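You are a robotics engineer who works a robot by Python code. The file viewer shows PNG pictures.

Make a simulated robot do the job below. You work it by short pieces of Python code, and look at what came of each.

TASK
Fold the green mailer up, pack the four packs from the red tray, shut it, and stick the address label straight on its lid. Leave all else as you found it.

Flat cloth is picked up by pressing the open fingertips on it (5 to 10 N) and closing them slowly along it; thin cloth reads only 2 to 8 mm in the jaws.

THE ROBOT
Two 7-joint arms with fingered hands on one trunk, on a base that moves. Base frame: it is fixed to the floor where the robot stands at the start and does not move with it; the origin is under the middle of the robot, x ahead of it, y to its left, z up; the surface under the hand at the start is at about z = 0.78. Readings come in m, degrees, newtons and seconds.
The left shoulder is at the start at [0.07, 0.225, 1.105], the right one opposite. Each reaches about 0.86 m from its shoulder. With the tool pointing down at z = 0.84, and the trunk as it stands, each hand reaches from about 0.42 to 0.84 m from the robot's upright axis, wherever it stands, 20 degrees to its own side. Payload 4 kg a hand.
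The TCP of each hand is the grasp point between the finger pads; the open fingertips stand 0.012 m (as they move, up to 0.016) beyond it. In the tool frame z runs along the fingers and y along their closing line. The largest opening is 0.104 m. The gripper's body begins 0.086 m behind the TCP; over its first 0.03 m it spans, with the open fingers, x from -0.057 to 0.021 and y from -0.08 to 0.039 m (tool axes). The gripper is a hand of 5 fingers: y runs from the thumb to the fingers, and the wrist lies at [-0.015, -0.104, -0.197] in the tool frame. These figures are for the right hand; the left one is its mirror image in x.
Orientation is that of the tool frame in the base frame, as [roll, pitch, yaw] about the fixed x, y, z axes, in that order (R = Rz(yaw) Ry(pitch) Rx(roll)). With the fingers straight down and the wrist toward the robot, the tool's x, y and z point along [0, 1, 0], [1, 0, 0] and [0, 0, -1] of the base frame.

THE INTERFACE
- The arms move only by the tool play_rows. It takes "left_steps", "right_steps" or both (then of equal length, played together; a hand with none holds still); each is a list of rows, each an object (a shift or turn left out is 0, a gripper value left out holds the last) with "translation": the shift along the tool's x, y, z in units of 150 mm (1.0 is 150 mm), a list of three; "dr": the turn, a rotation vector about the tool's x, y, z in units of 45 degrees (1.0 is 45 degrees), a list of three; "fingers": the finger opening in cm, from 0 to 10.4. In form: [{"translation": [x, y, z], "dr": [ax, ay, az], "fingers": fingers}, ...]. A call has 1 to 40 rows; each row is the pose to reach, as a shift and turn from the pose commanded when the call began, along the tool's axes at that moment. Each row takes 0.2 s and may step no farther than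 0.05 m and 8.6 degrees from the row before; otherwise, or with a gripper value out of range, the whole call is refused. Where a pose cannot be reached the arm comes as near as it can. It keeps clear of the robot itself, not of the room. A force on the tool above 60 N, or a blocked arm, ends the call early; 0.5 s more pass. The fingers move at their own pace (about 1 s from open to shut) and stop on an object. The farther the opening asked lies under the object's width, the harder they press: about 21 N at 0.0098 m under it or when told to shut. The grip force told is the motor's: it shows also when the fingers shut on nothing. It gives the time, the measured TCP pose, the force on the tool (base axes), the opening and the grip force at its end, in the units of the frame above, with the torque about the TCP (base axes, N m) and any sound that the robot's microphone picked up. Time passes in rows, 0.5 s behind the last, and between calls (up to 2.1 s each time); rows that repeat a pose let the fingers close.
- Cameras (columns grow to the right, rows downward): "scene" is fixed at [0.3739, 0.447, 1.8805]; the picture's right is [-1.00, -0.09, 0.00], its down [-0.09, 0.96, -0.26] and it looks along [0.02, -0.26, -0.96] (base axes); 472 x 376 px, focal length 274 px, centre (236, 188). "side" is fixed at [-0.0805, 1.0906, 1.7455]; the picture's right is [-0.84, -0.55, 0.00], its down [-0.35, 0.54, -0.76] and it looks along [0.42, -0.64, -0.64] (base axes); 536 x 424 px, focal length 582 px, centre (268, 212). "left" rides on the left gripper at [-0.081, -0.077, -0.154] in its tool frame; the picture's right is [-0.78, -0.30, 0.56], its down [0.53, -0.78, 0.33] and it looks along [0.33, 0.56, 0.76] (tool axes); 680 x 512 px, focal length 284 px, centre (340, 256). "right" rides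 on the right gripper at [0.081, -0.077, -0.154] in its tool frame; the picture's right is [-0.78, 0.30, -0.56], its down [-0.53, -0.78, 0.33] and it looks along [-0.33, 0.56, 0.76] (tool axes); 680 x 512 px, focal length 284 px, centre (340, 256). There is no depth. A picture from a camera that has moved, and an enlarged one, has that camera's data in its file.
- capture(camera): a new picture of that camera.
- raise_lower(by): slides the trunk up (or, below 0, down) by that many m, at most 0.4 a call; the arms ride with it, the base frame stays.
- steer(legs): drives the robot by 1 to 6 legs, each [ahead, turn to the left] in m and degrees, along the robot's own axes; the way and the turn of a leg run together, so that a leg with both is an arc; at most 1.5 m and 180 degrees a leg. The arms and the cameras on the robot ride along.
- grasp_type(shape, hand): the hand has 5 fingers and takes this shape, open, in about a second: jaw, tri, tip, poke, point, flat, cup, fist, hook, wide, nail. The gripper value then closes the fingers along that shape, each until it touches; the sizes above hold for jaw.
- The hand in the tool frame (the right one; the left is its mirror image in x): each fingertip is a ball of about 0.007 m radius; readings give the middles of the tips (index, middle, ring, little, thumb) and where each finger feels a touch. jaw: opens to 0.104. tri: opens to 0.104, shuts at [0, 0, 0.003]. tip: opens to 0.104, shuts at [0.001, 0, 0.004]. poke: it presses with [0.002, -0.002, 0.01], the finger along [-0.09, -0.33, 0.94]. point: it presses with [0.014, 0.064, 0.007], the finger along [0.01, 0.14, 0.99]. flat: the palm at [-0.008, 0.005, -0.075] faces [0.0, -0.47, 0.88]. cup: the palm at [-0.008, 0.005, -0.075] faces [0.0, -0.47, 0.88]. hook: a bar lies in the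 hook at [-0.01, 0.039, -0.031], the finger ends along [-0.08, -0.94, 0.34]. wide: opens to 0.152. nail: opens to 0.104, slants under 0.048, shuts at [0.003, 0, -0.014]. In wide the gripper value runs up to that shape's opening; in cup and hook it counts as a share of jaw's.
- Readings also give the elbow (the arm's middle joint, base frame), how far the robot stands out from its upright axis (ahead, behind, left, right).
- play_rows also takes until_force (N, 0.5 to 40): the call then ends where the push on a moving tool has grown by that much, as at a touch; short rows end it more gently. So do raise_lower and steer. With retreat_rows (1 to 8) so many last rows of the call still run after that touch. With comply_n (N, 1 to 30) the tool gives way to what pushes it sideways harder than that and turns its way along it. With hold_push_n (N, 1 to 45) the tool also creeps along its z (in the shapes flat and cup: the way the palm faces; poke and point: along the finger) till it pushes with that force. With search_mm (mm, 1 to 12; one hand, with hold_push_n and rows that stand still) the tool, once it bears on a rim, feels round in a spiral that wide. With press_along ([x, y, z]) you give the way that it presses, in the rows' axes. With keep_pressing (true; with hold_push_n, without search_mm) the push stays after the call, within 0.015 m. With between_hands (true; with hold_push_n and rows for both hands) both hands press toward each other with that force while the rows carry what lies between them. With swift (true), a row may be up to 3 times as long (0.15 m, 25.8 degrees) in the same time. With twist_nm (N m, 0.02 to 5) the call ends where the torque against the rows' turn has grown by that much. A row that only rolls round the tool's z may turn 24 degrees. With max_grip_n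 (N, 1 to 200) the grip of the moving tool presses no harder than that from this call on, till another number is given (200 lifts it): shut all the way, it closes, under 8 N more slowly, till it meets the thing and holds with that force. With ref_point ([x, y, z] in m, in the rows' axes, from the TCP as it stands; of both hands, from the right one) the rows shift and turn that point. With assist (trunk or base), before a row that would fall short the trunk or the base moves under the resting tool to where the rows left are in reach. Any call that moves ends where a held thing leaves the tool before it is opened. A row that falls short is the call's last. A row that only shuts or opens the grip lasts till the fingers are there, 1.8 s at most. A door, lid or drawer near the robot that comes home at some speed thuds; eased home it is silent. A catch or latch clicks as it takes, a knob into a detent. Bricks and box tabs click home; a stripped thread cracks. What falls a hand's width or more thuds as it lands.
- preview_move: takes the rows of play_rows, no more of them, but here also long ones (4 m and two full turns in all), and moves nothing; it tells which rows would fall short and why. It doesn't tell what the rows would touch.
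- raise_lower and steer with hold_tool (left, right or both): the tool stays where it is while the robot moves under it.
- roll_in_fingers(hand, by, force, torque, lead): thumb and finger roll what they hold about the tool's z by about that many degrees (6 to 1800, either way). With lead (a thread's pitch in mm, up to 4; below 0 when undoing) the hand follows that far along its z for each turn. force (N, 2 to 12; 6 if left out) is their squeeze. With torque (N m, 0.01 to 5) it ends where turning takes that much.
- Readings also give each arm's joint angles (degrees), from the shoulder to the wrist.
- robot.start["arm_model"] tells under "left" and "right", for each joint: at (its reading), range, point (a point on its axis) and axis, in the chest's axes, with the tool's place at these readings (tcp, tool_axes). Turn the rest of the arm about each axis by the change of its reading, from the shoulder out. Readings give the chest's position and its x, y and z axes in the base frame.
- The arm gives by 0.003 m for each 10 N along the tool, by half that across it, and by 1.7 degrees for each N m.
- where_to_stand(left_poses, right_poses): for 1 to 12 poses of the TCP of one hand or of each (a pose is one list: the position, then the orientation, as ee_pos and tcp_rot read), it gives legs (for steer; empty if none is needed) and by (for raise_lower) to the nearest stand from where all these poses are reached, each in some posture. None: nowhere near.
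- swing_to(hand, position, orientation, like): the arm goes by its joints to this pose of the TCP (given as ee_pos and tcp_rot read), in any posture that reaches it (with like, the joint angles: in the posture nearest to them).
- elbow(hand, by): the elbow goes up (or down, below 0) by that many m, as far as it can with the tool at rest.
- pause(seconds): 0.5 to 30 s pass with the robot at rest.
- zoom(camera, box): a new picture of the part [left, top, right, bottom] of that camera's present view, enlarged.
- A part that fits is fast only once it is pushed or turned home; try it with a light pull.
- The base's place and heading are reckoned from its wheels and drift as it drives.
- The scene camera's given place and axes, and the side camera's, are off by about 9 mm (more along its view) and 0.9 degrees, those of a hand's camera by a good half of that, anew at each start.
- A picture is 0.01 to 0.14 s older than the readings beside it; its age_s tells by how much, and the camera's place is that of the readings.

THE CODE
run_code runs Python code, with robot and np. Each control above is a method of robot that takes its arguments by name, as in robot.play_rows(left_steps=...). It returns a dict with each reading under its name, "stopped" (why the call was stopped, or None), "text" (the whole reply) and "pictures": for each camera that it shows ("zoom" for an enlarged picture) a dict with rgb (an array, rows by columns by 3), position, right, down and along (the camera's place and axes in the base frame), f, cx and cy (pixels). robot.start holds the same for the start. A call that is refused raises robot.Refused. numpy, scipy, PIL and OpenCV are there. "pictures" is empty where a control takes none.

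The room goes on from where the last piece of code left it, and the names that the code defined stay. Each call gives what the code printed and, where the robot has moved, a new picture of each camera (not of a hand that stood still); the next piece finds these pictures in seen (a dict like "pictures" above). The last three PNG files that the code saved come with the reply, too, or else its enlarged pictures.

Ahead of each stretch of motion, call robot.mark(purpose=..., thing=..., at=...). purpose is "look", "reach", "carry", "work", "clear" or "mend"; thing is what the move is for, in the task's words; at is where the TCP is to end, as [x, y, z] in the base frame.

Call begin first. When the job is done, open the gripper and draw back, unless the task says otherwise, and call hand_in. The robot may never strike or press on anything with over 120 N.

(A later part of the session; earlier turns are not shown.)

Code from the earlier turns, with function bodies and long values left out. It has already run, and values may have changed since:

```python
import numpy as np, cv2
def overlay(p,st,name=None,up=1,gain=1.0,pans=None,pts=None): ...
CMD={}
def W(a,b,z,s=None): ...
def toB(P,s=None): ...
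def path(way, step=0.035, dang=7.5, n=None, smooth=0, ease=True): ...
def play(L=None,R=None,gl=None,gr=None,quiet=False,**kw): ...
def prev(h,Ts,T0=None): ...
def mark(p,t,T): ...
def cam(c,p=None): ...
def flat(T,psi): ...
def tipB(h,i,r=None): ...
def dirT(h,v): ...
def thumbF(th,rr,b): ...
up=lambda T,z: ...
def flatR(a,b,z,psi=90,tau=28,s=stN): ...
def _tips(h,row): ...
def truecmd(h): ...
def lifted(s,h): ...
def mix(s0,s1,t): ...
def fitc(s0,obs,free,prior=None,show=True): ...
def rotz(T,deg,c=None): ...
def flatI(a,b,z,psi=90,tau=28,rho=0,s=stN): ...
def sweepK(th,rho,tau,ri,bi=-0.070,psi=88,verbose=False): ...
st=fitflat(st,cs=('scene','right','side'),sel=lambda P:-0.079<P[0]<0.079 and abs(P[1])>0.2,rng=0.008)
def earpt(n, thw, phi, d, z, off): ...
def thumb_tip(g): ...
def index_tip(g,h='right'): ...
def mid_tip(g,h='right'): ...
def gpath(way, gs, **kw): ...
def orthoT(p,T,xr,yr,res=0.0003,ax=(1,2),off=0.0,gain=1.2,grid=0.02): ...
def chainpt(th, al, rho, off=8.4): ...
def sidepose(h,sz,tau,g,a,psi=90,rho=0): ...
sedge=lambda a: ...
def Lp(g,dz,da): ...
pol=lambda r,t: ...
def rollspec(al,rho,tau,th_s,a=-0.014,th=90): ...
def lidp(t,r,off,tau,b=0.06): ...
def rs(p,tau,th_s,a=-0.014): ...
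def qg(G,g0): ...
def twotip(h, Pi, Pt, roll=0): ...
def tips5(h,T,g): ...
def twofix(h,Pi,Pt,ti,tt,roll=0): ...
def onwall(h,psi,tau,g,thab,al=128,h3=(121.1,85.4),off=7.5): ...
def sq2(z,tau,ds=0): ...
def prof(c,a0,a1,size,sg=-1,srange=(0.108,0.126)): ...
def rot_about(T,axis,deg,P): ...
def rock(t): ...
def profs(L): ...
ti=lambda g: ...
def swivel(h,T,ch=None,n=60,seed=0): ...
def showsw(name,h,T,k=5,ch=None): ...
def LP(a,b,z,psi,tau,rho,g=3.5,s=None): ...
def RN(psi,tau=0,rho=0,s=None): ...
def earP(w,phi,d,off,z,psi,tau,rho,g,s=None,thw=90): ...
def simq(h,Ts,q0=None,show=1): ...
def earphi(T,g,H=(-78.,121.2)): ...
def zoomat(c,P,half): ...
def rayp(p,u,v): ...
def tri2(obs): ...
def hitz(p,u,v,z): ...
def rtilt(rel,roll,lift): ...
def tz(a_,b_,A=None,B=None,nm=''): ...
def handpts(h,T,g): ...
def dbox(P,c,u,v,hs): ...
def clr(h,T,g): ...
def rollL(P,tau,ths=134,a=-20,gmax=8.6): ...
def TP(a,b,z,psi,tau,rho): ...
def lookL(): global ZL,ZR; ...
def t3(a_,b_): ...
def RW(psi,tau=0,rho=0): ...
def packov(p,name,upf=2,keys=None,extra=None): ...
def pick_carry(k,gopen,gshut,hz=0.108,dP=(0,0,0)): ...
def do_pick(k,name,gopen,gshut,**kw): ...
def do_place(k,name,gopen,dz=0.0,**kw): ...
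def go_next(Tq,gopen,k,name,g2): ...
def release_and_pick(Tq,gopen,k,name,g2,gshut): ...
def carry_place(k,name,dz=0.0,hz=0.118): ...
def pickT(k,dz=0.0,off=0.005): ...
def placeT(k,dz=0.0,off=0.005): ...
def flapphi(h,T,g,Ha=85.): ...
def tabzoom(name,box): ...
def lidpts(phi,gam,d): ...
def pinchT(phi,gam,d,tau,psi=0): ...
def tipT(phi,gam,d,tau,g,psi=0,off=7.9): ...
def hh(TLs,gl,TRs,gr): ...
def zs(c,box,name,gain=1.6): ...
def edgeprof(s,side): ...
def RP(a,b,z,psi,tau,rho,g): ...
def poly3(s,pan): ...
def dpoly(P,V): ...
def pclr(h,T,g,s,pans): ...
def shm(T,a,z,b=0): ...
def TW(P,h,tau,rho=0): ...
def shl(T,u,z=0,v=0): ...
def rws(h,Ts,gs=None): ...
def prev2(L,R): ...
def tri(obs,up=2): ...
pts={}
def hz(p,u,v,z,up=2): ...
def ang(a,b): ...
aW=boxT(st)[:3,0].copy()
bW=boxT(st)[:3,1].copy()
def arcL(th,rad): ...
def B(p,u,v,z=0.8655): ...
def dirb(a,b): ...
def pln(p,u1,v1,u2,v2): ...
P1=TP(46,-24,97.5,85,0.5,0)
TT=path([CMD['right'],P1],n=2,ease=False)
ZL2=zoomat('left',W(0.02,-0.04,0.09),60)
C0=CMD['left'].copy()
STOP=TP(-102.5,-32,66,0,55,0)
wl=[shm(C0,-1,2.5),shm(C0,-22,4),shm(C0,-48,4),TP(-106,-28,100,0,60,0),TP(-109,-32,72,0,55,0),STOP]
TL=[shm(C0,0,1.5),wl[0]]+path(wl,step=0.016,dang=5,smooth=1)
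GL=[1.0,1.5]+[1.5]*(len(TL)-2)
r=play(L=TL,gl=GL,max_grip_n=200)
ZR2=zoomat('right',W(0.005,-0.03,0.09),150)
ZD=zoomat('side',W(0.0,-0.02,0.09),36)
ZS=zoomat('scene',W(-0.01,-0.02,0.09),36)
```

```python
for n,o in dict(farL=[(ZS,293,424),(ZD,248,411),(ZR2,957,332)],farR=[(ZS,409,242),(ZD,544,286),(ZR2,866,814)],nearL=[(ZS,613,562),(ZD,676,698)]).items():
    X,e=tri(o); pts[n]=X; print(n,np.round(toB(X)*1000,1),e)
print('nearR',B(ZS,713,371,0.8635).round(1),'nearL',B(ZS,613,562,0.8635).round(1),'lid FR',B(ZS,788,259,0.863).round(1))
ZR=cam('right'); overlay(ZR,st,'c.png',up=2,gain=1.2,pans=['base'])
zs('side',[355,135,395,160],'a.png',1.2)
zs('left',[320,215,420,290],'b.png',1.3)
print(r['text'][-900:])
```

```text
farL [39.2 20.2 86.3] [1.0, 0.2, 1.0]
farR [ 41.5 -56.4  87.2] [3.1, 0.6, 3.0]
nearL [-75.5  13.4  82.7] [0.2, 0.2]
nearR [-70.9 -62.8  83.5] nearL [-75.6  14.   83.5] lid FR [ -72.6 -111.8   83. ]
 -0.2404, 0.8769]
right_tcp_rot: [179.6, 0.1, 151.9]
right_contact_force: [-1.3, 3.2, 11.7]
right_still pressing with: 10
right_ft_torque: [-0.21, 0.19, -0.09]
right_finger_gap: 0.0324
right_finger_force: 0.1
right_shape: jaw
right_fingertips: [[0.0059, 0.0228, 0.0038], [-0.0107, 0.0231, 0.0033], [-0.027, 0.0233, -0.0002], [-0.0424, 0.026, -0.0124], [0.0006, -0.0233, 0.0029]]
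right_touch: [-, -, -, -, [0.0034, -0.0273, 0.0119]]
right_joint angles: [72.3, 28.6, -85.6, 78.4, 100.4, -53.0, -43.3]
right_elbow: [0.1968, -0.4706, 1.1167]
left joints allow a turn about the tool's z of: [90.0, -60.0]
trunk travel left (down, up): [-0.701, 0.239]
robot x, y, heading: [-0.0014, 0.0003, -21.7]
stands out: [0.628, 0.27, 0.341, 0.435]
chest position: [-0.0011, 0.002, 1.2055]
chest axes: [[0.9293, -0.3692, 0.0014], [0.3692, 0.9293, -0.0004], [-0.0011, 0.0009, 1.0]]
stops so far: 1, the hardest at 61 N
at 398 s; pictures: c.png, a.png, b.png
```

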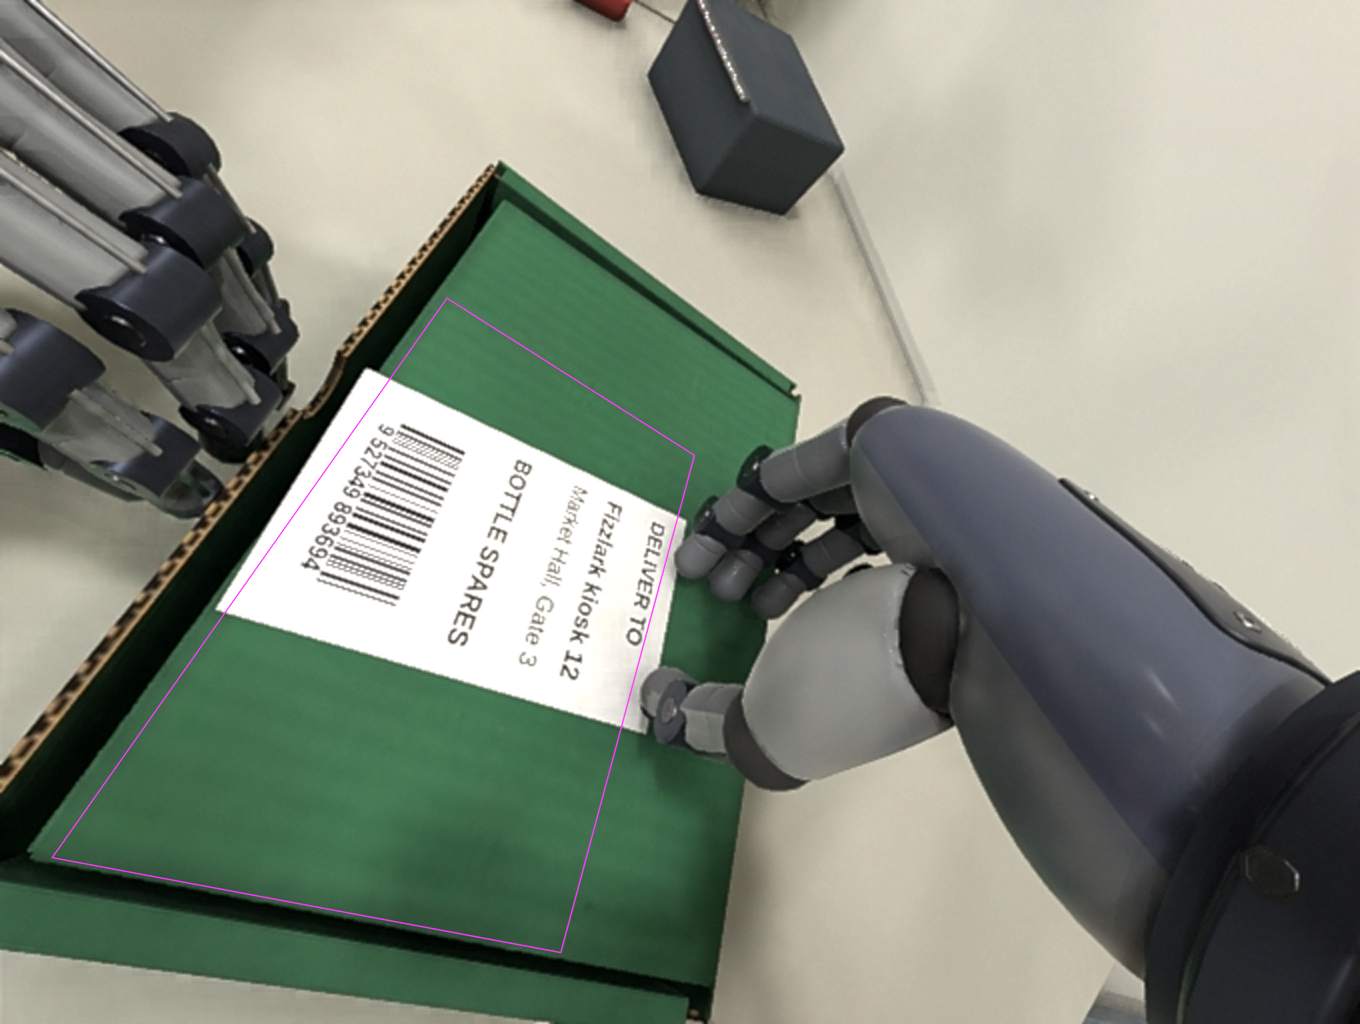

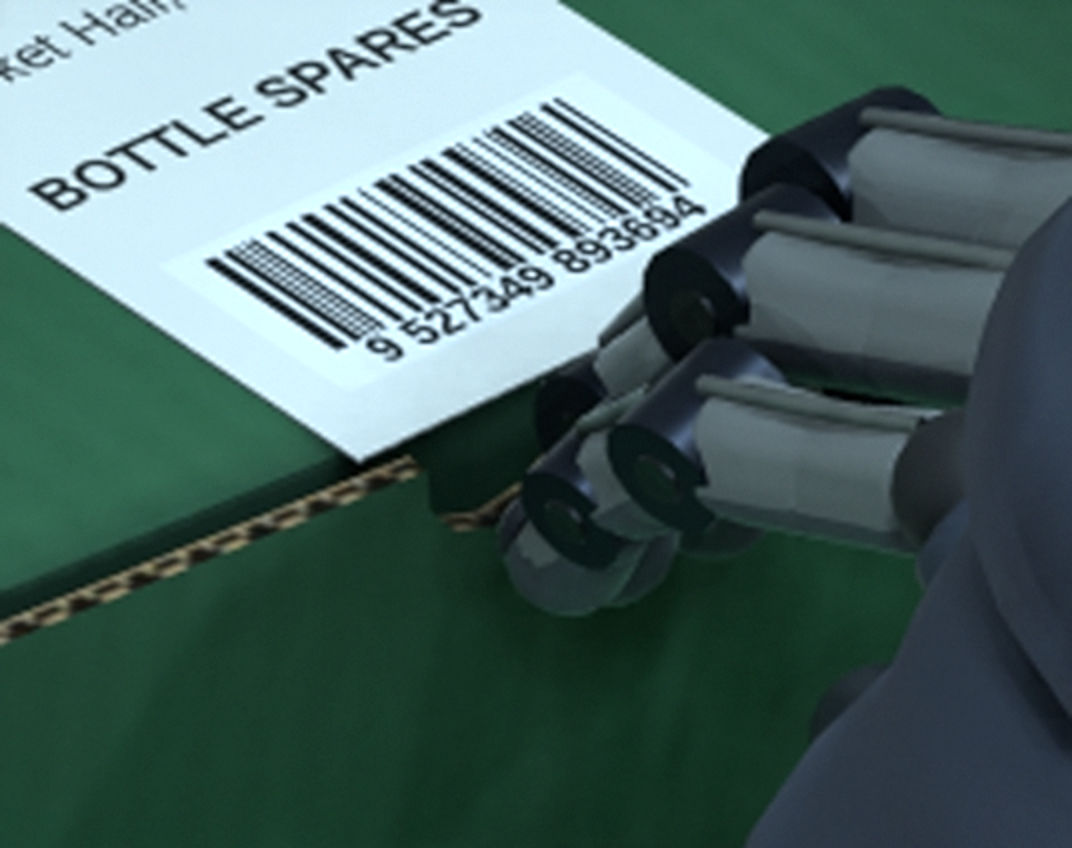

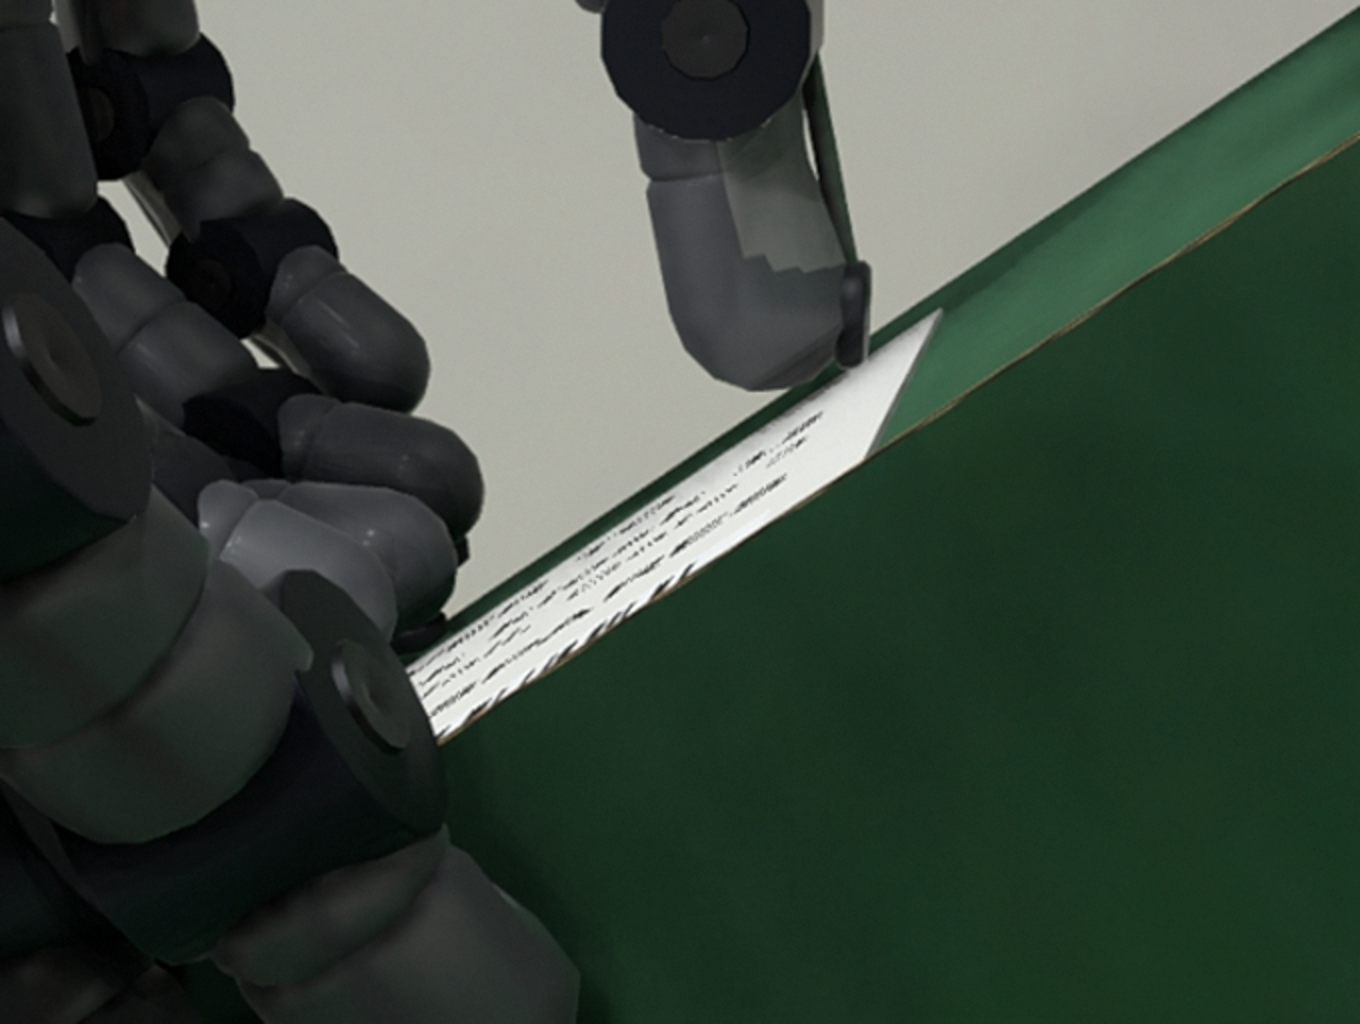

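```python
CMD['right']=truecmd('right'); CR0=CMD['right'].copy(); print(np.round(toB(CR0[:3,3])*1000,1))
RUP=TP(52,-45,128,85,3,0)
TRr=path([CR0,shm(CR0,0.5,14),RUP],n=7,smooth=1)
LP0=LP(-58,-32.5,92,3,40,-2,9.6)
wl=[CMD['left'],LP(-99,-38,96,1,50,-1,4.5),LP(-88,-35,112,2,44,-2,8),LP(-62,-33,108,3,40,-2,9.6),LP0]
TL,GL=gpath(wl,[1.5,4.5,8,9.6,9.6],step=0.016,dang=5,smooth=1)
TRr=TRr+[RUP]*(len(TL)-len(TRr)) if len(TL)>=len(TRr) else path([CR0,shm(CR0,0.5,14),RUP],n=len(TL),smooth=1)
for T,g,Bq in zip(TL,GL,TRr): print(round(g,1),tips5('left',T,g),int(1000*min(dbox(P,W(0.002,0,0.0425),aW,bW,(0.084,0.126,0.0425))-r_ for P,r_ in handpts('left',T,g))),clr('left',T,g)[3],int(1000*min(np.linalg.norm(P-Q_)-r_-s for P,r_ in handpts('left',T,g) for Q_,s in handpts('right',Bq,3.2))))
print(prev2(TL,TRr)[:40])
```

```text
[ 46.  -23.9  91. ]
2.7 [[-94, -38, 84], [-94, -21, 84], [-97, -5, 87], [-107, 11, 95], [-120, -32, 51]] 21 44 149
4.9 [[-97, -38, 98], [-97, -21, 97], [-100, -5, 100], [-109, 11, 109], [-139, -33, 50]] 30 43 153
7.5 [[-89, -36, 110], [-89, -19, 109], [-92, -3, 112], [-101, 13, 121], [-153, -34, 46]] 34 40 149
9.0 [[-71, -34, 110], [-71, -17, 109], [-75, -1, 112], [-83, 15, 122], [-151, -34, 40]] 29 34 138
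9.6 [[-60, -33, 100], [-60, -16, 99], [-64, 0, 102], [-72, 16, 112], [-146, -34, 29]] 19 23 133
9.6 [[-58, -33, 92], [-58, -16, 92], [-62, 0, 95], [-70, 16, 105], [-144, -33, 21]] 11 15 135
every row is in reach
left fingertips at
at 398 s; pictures: scene, side
```

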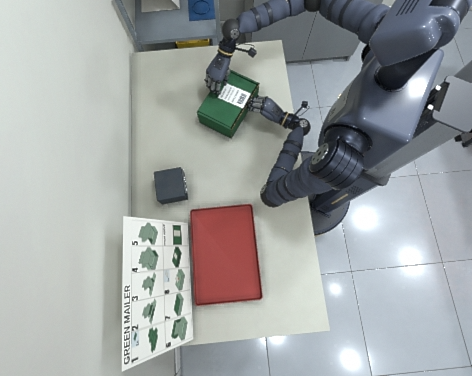

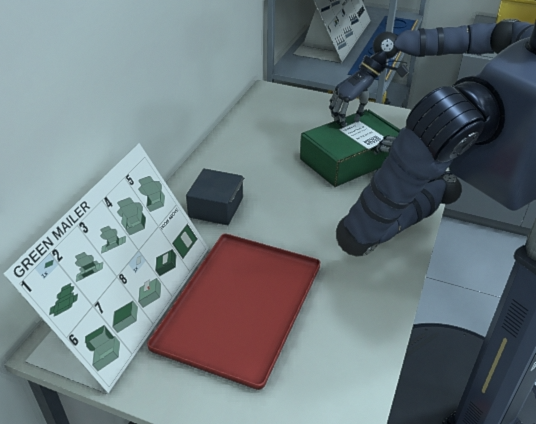

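```python
mark('mend','address label (slide it back to the middle of the lid)',TL[-1])
r=play(L=TL,R=TRr,gl=GL,gr=3.2)
print([np.round(tipB('left',i),1).tolist() for i in range(5)])
ZS=zoomat('scene',W(-0.01,-0.02,0.09),36); overlay(ZS,st,'b.png',up=2,gain=1.1,pans=['lid'])
ZR=zoomat('right',W(-0.015,-0.02,0.09),150); overlay(ZR,st,'c.png',up=2,gain=1.0,pans=['lid'])
ZL=zoomat('left',W(-0.05,-0.03,0.09),80); overlay(ZL,st,'a.png',up=2,gain=1.3,pans=['base'])
```

```text
t=400.0 stopped=None
 l B=[-102.1  -31.5   59.3] F_B=[-0.4 -0.7 -0.2] gap=0.0957 gf=0.0 q=[18, 13, -82, 109, 123, 88, -97] err=1.7mm 0.1deg
 r B=[ 52.4 -45.5 127.3] F_B=[-0.7  0.1 -0.2] gap=0.0335 gf=0.1 q=[73, 33, -82, 80, 104, -56, -46] err=1.0mm 0.2deg
  | left joints allow a turn about the tool's z of: [70.0, -50.0]
  | right joints allow a turn about the tool's z of: [210.0, -120.0]
  | stops so far: 1, the hardest at 61 N
[[-56.9, -33.6, 91.7], [-57.9, -16.6, 91.3], [-60.3, 0.3, 93.9], [-73.5, 14.5, 106.4], [-143.3, -35.3, 21.0]]
at 400 s; pictures: scene, right, left, side, b.png, c.png, a.png
```

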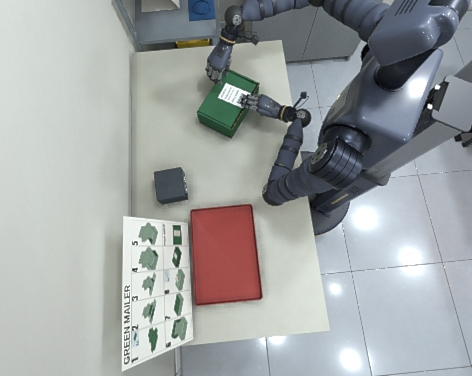

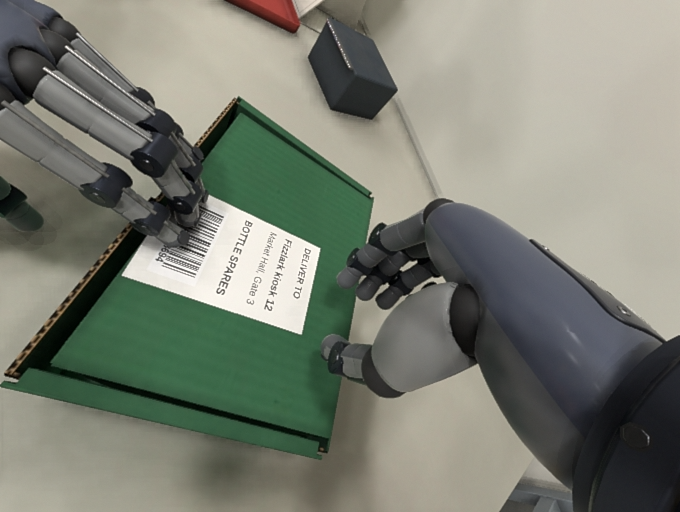

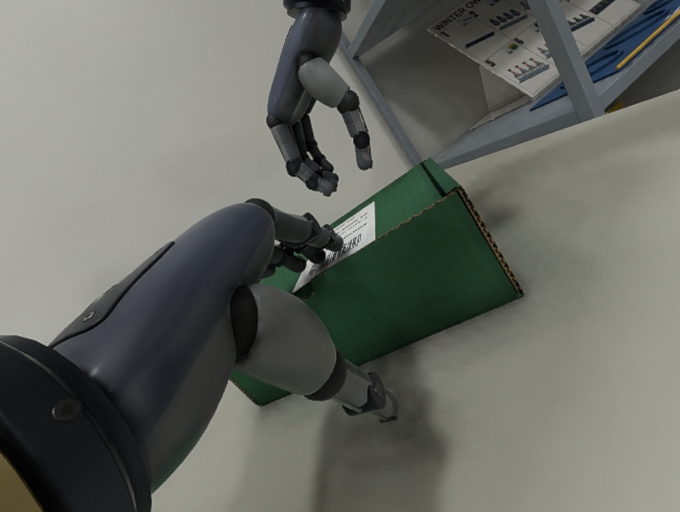

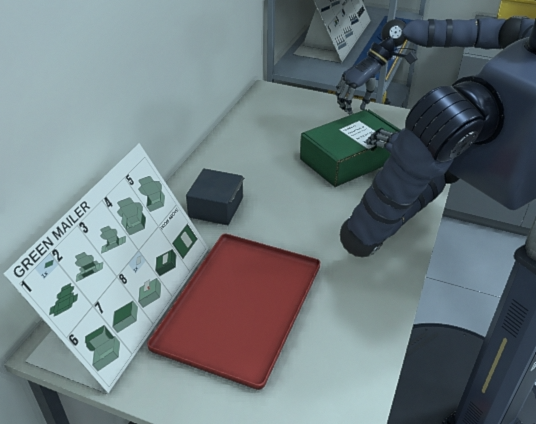

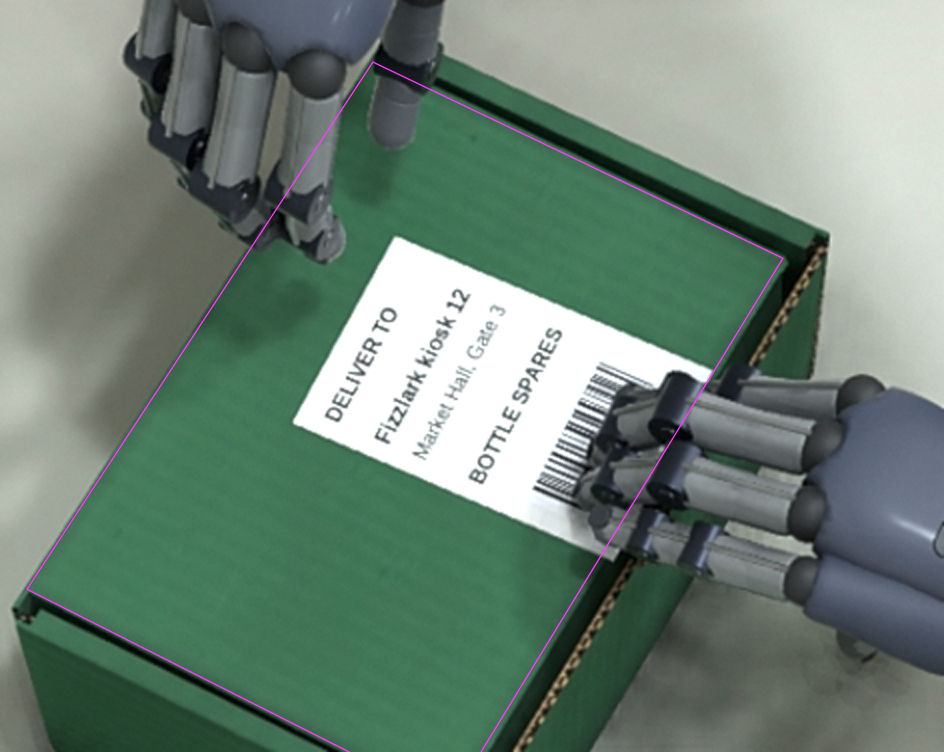

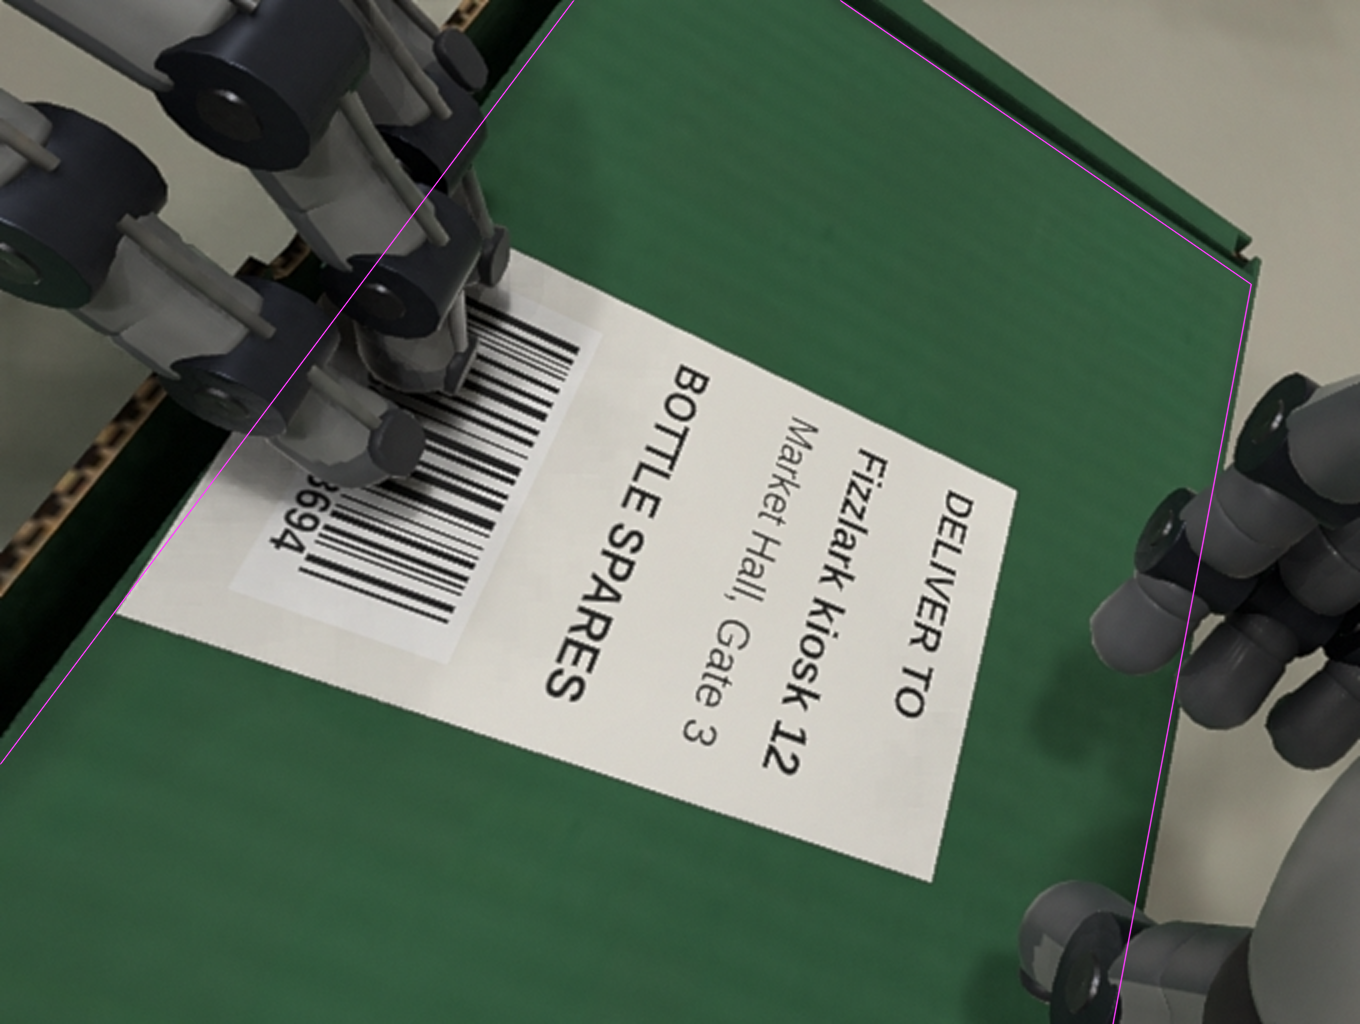

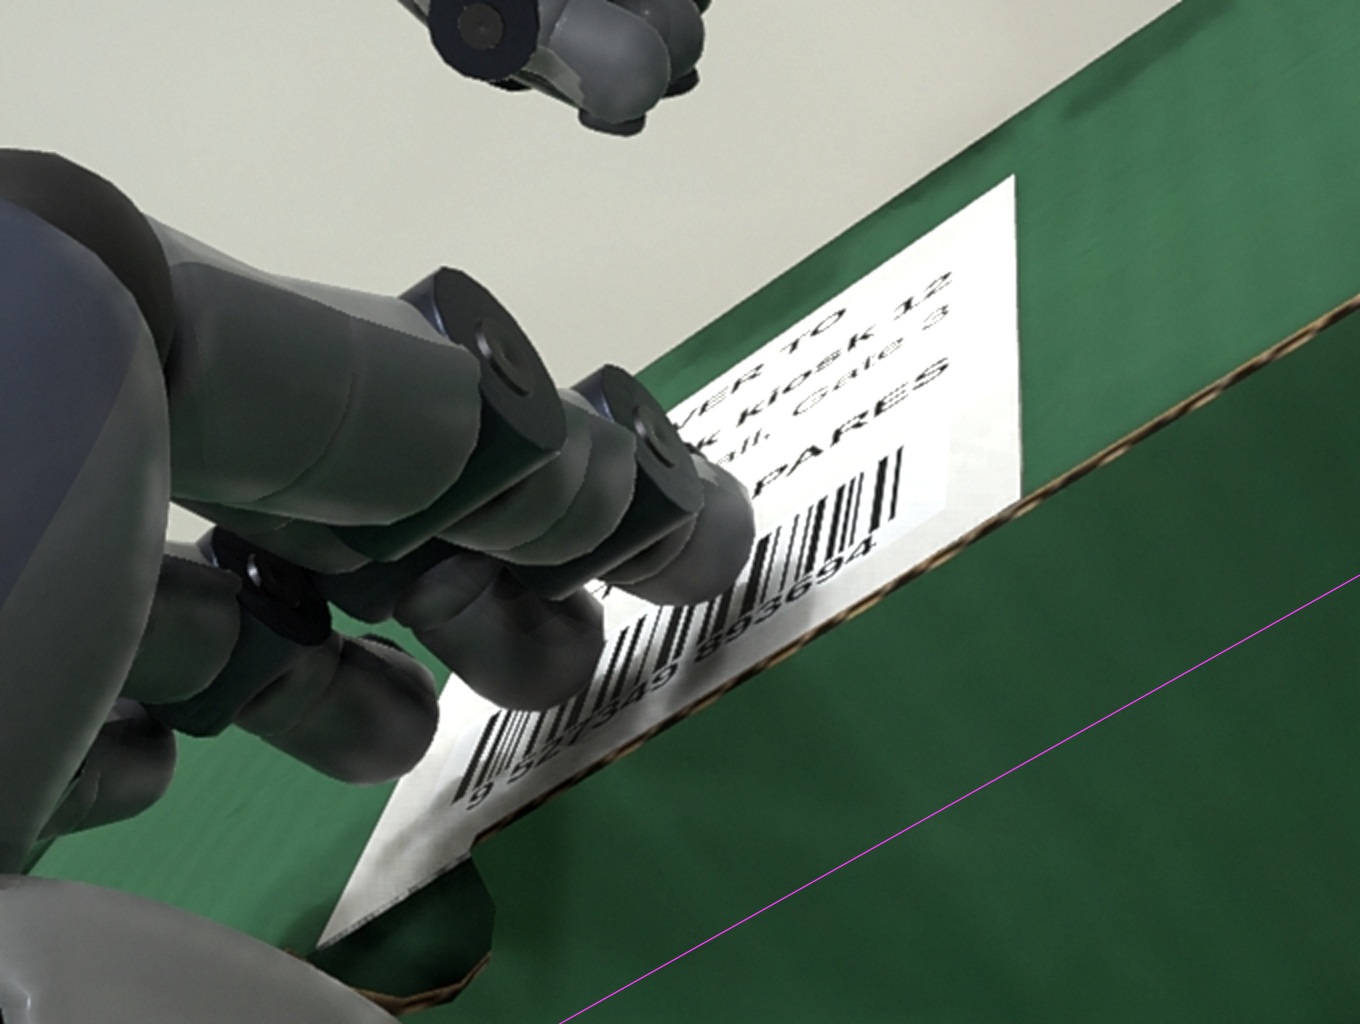

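```python
A0=LP(-58,-32.5,90,3,40,-2,9.6); A1=LP(-38,-27.8,90.5,-0.2,40,-2,9.6)
TL=[A0,A0,A0]+path([A0,A1],n=7)
mark('mend','address label (slide it back to the middle of the lid)',A1)
r=play(L=TL,gl=9.6,hold_push_n=2.5,press_along=dirT('left',np.array([0,0,-1.])))
print([np.round(tipB('left',i),1).tolist() for i in range(5)])
ZS=zoomat('scene',W(-0.01,-0.02,0.09),36); overlay(ZS,st,'b.png',up=2,gain=1.1,pans=['lid'])
ZR=zoomat('right',W(-0.015,-0.02,0.09),150); overlay(ZR,st,'c.png',up=2,gain=1.0,pans=['lid'])
ZL=zoomat('left',W(-0.04,-0.03,0.09),80); overlay(ZL,st,'a.png',up=2,gain=1.3,pans=['base'])
```

```text
t=402.5 stopped=None
 l B=[-83.5 -23.2  55.8] F_B=[-2.  -0.2  3.6] gap=0.0965 gf=0.1 q=[20, 16, -80, 109, 126, 82, -96] err=0.0mm 0.0deg
 r B=[ 52.5 -45.3 127.6] F_B=[ 0.6 -0.1  0. ] gap=0.0335 gf=0.0 q=[73, 33, -82, 80, 104, -56, -46] err=0.7mm 0.2deg
  | left_touch: [[-0.0065, 0.0505, 0.0081], [0.0118, 0.051, 0.0079], -, -, -]
  | left joints allow a turn about the tool's z of: [70.0, -60.0]
  | stops so far: 1, the hardest at 61 N
[[-39.3, -27.8, 88.0], [-38.8, -10.7, 88.2], [-40.3, 6.3, 90.7], [-52.8, 21.1, 103.1], [-124.5, -24.9, 17.2]]
at 403 s; pictures: scene, left, side, b.png, c.png, a.png
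```

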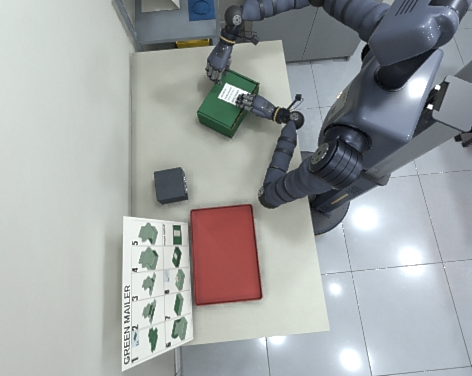

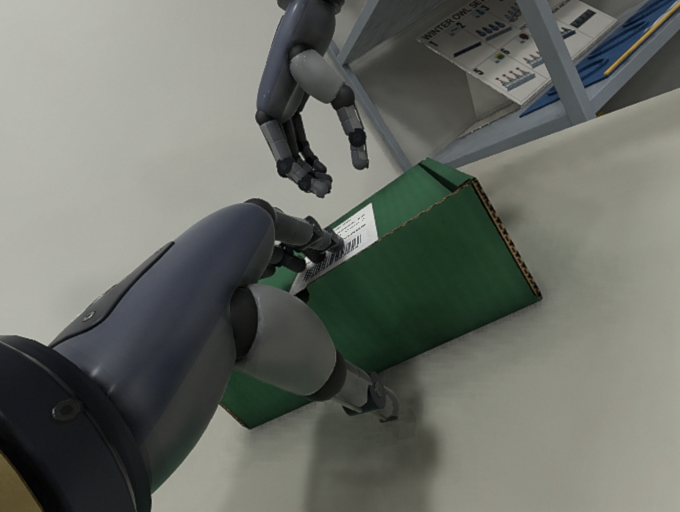

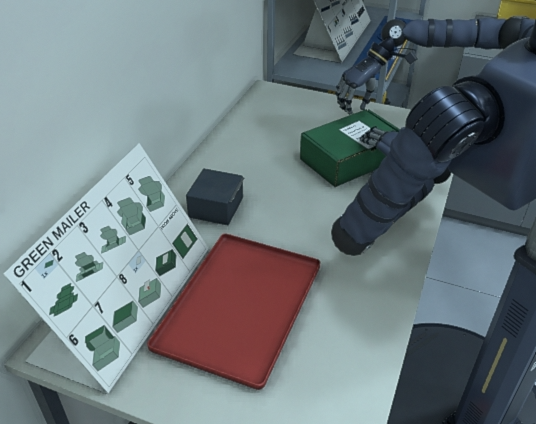

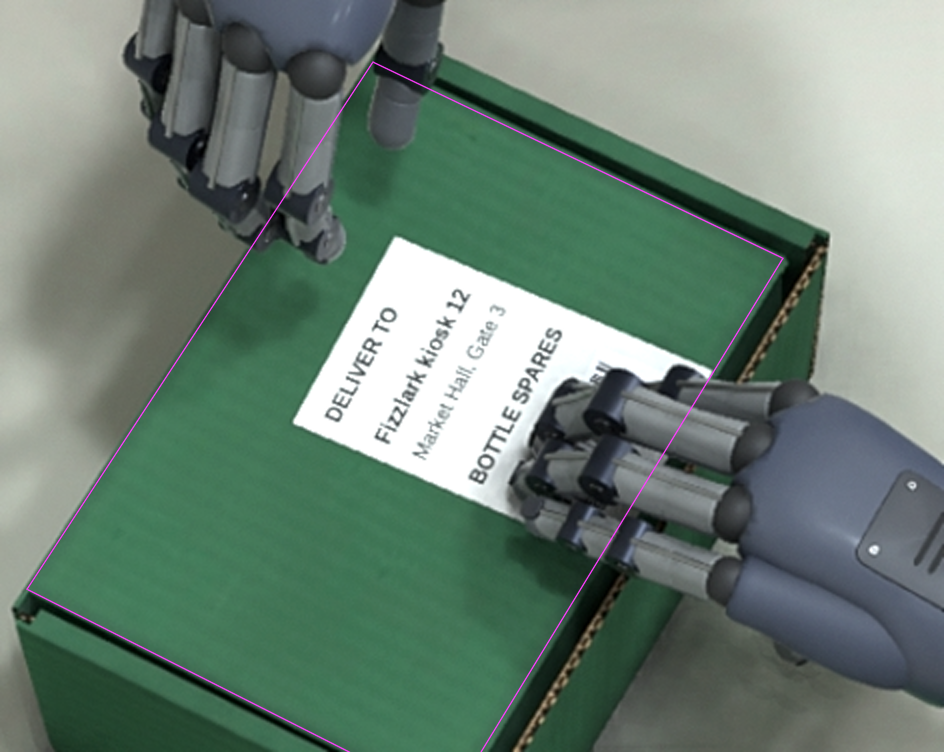

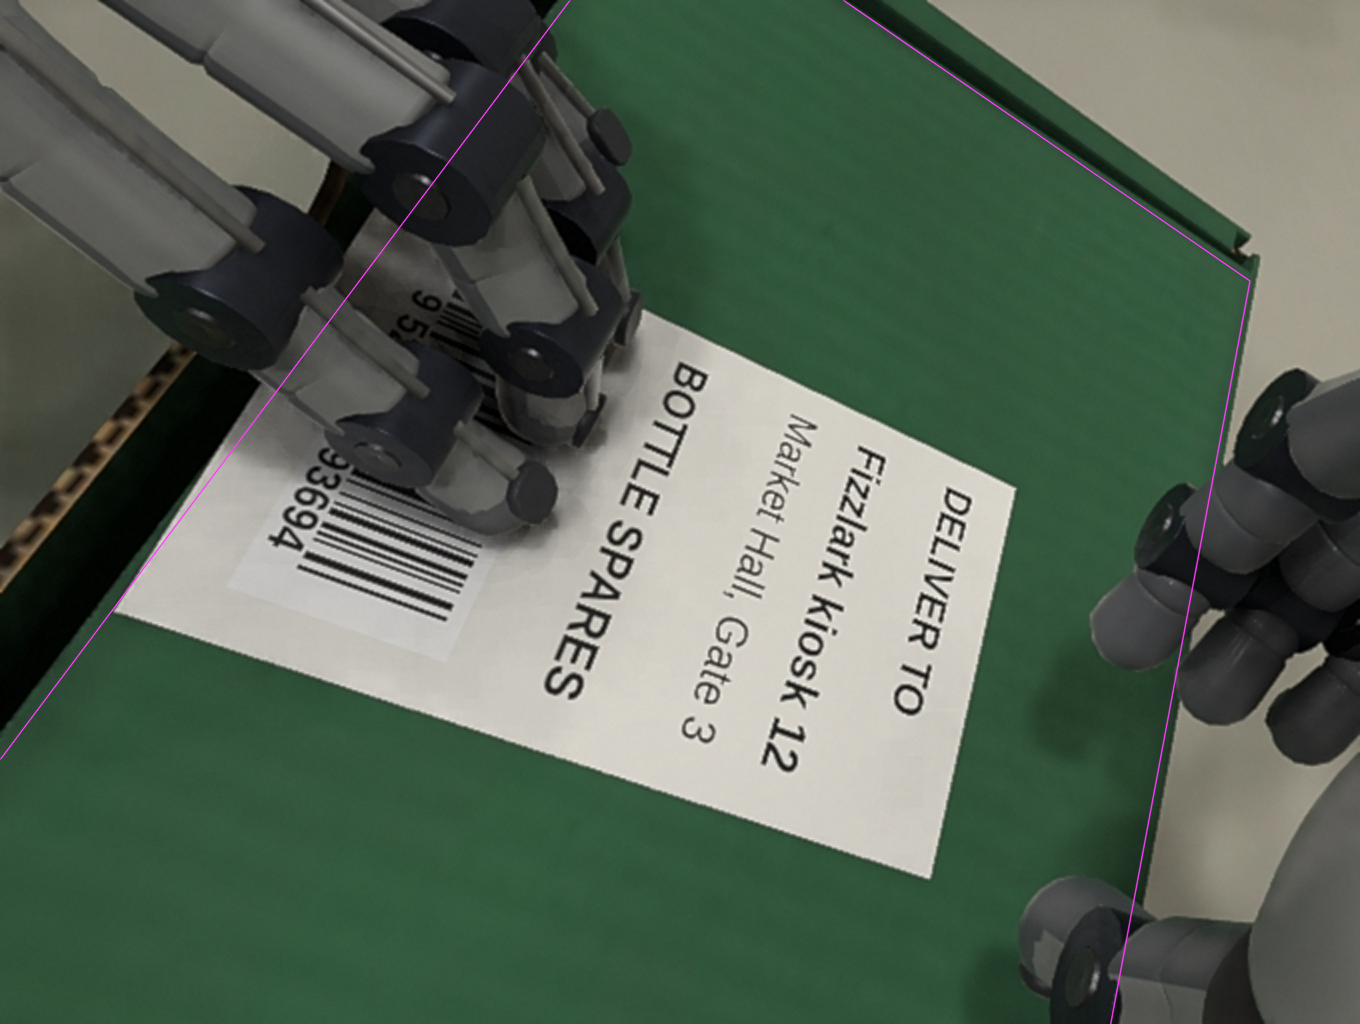

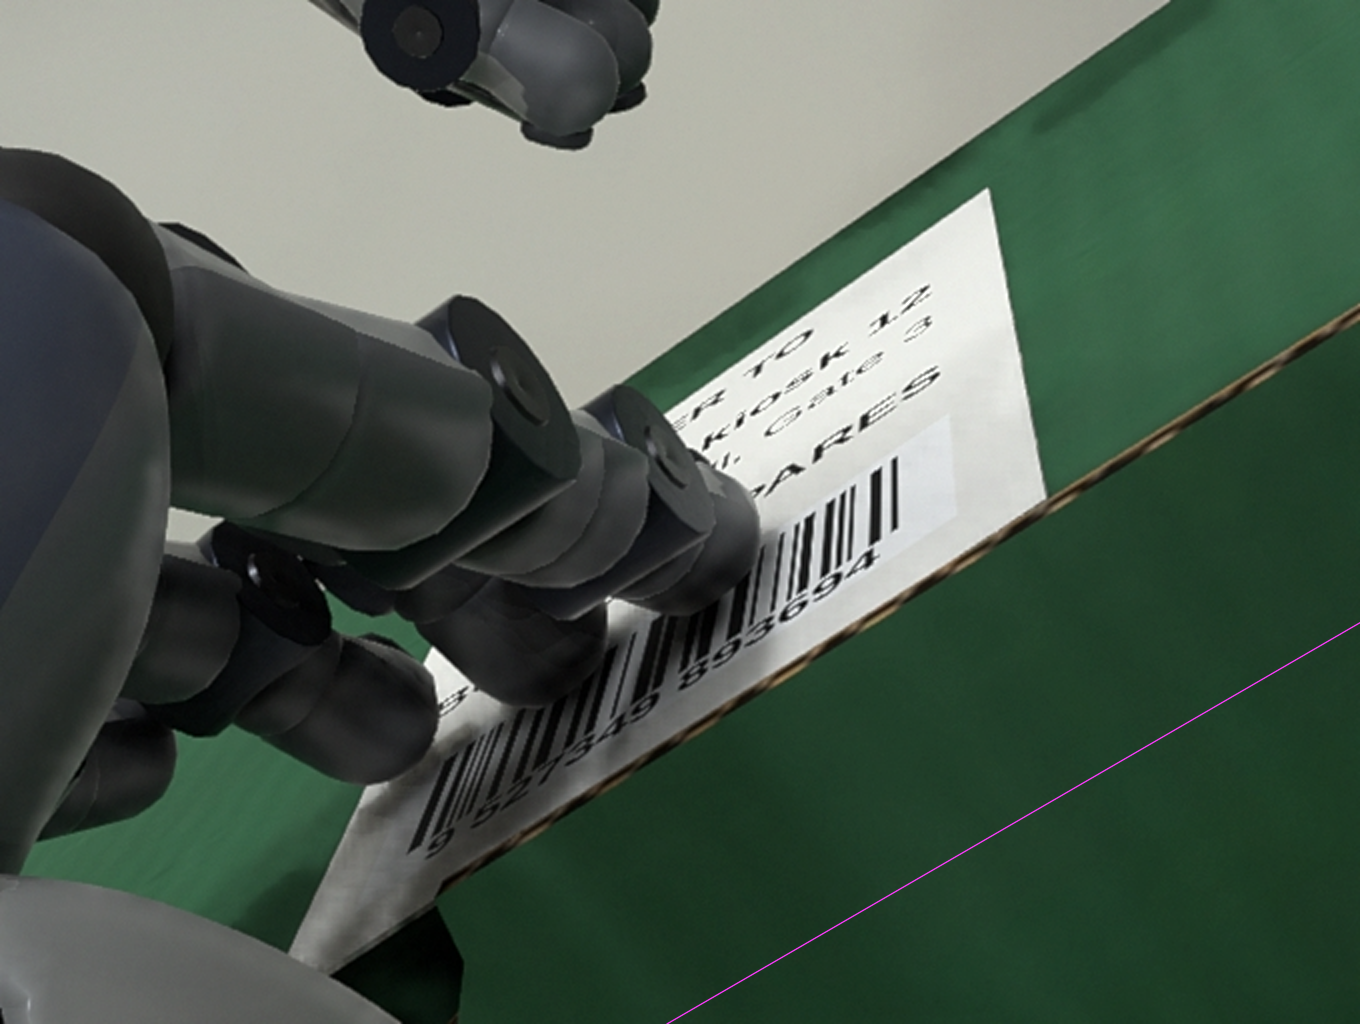

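```python
ZL=zoomat('left',W(-0.075,0.003,0.083),40); overlay(ZL,st,'a.png',up=2,gain=2.6,pans=['base'])
ZR=zoomat('right',W(-0.072,-0.035,0.083),56); overlay(ZR,st,'b.png',up=2,gain=1.8,pans=['base'])
ZR3=zoomat('right',W(0.02,-0.05,0.085),56); overlay(ZR3,st,'c.png',up=2,gain=1.1,pans=['base'])
```

```text
at 403 s; pictures: a.png, b.png, c.png
```

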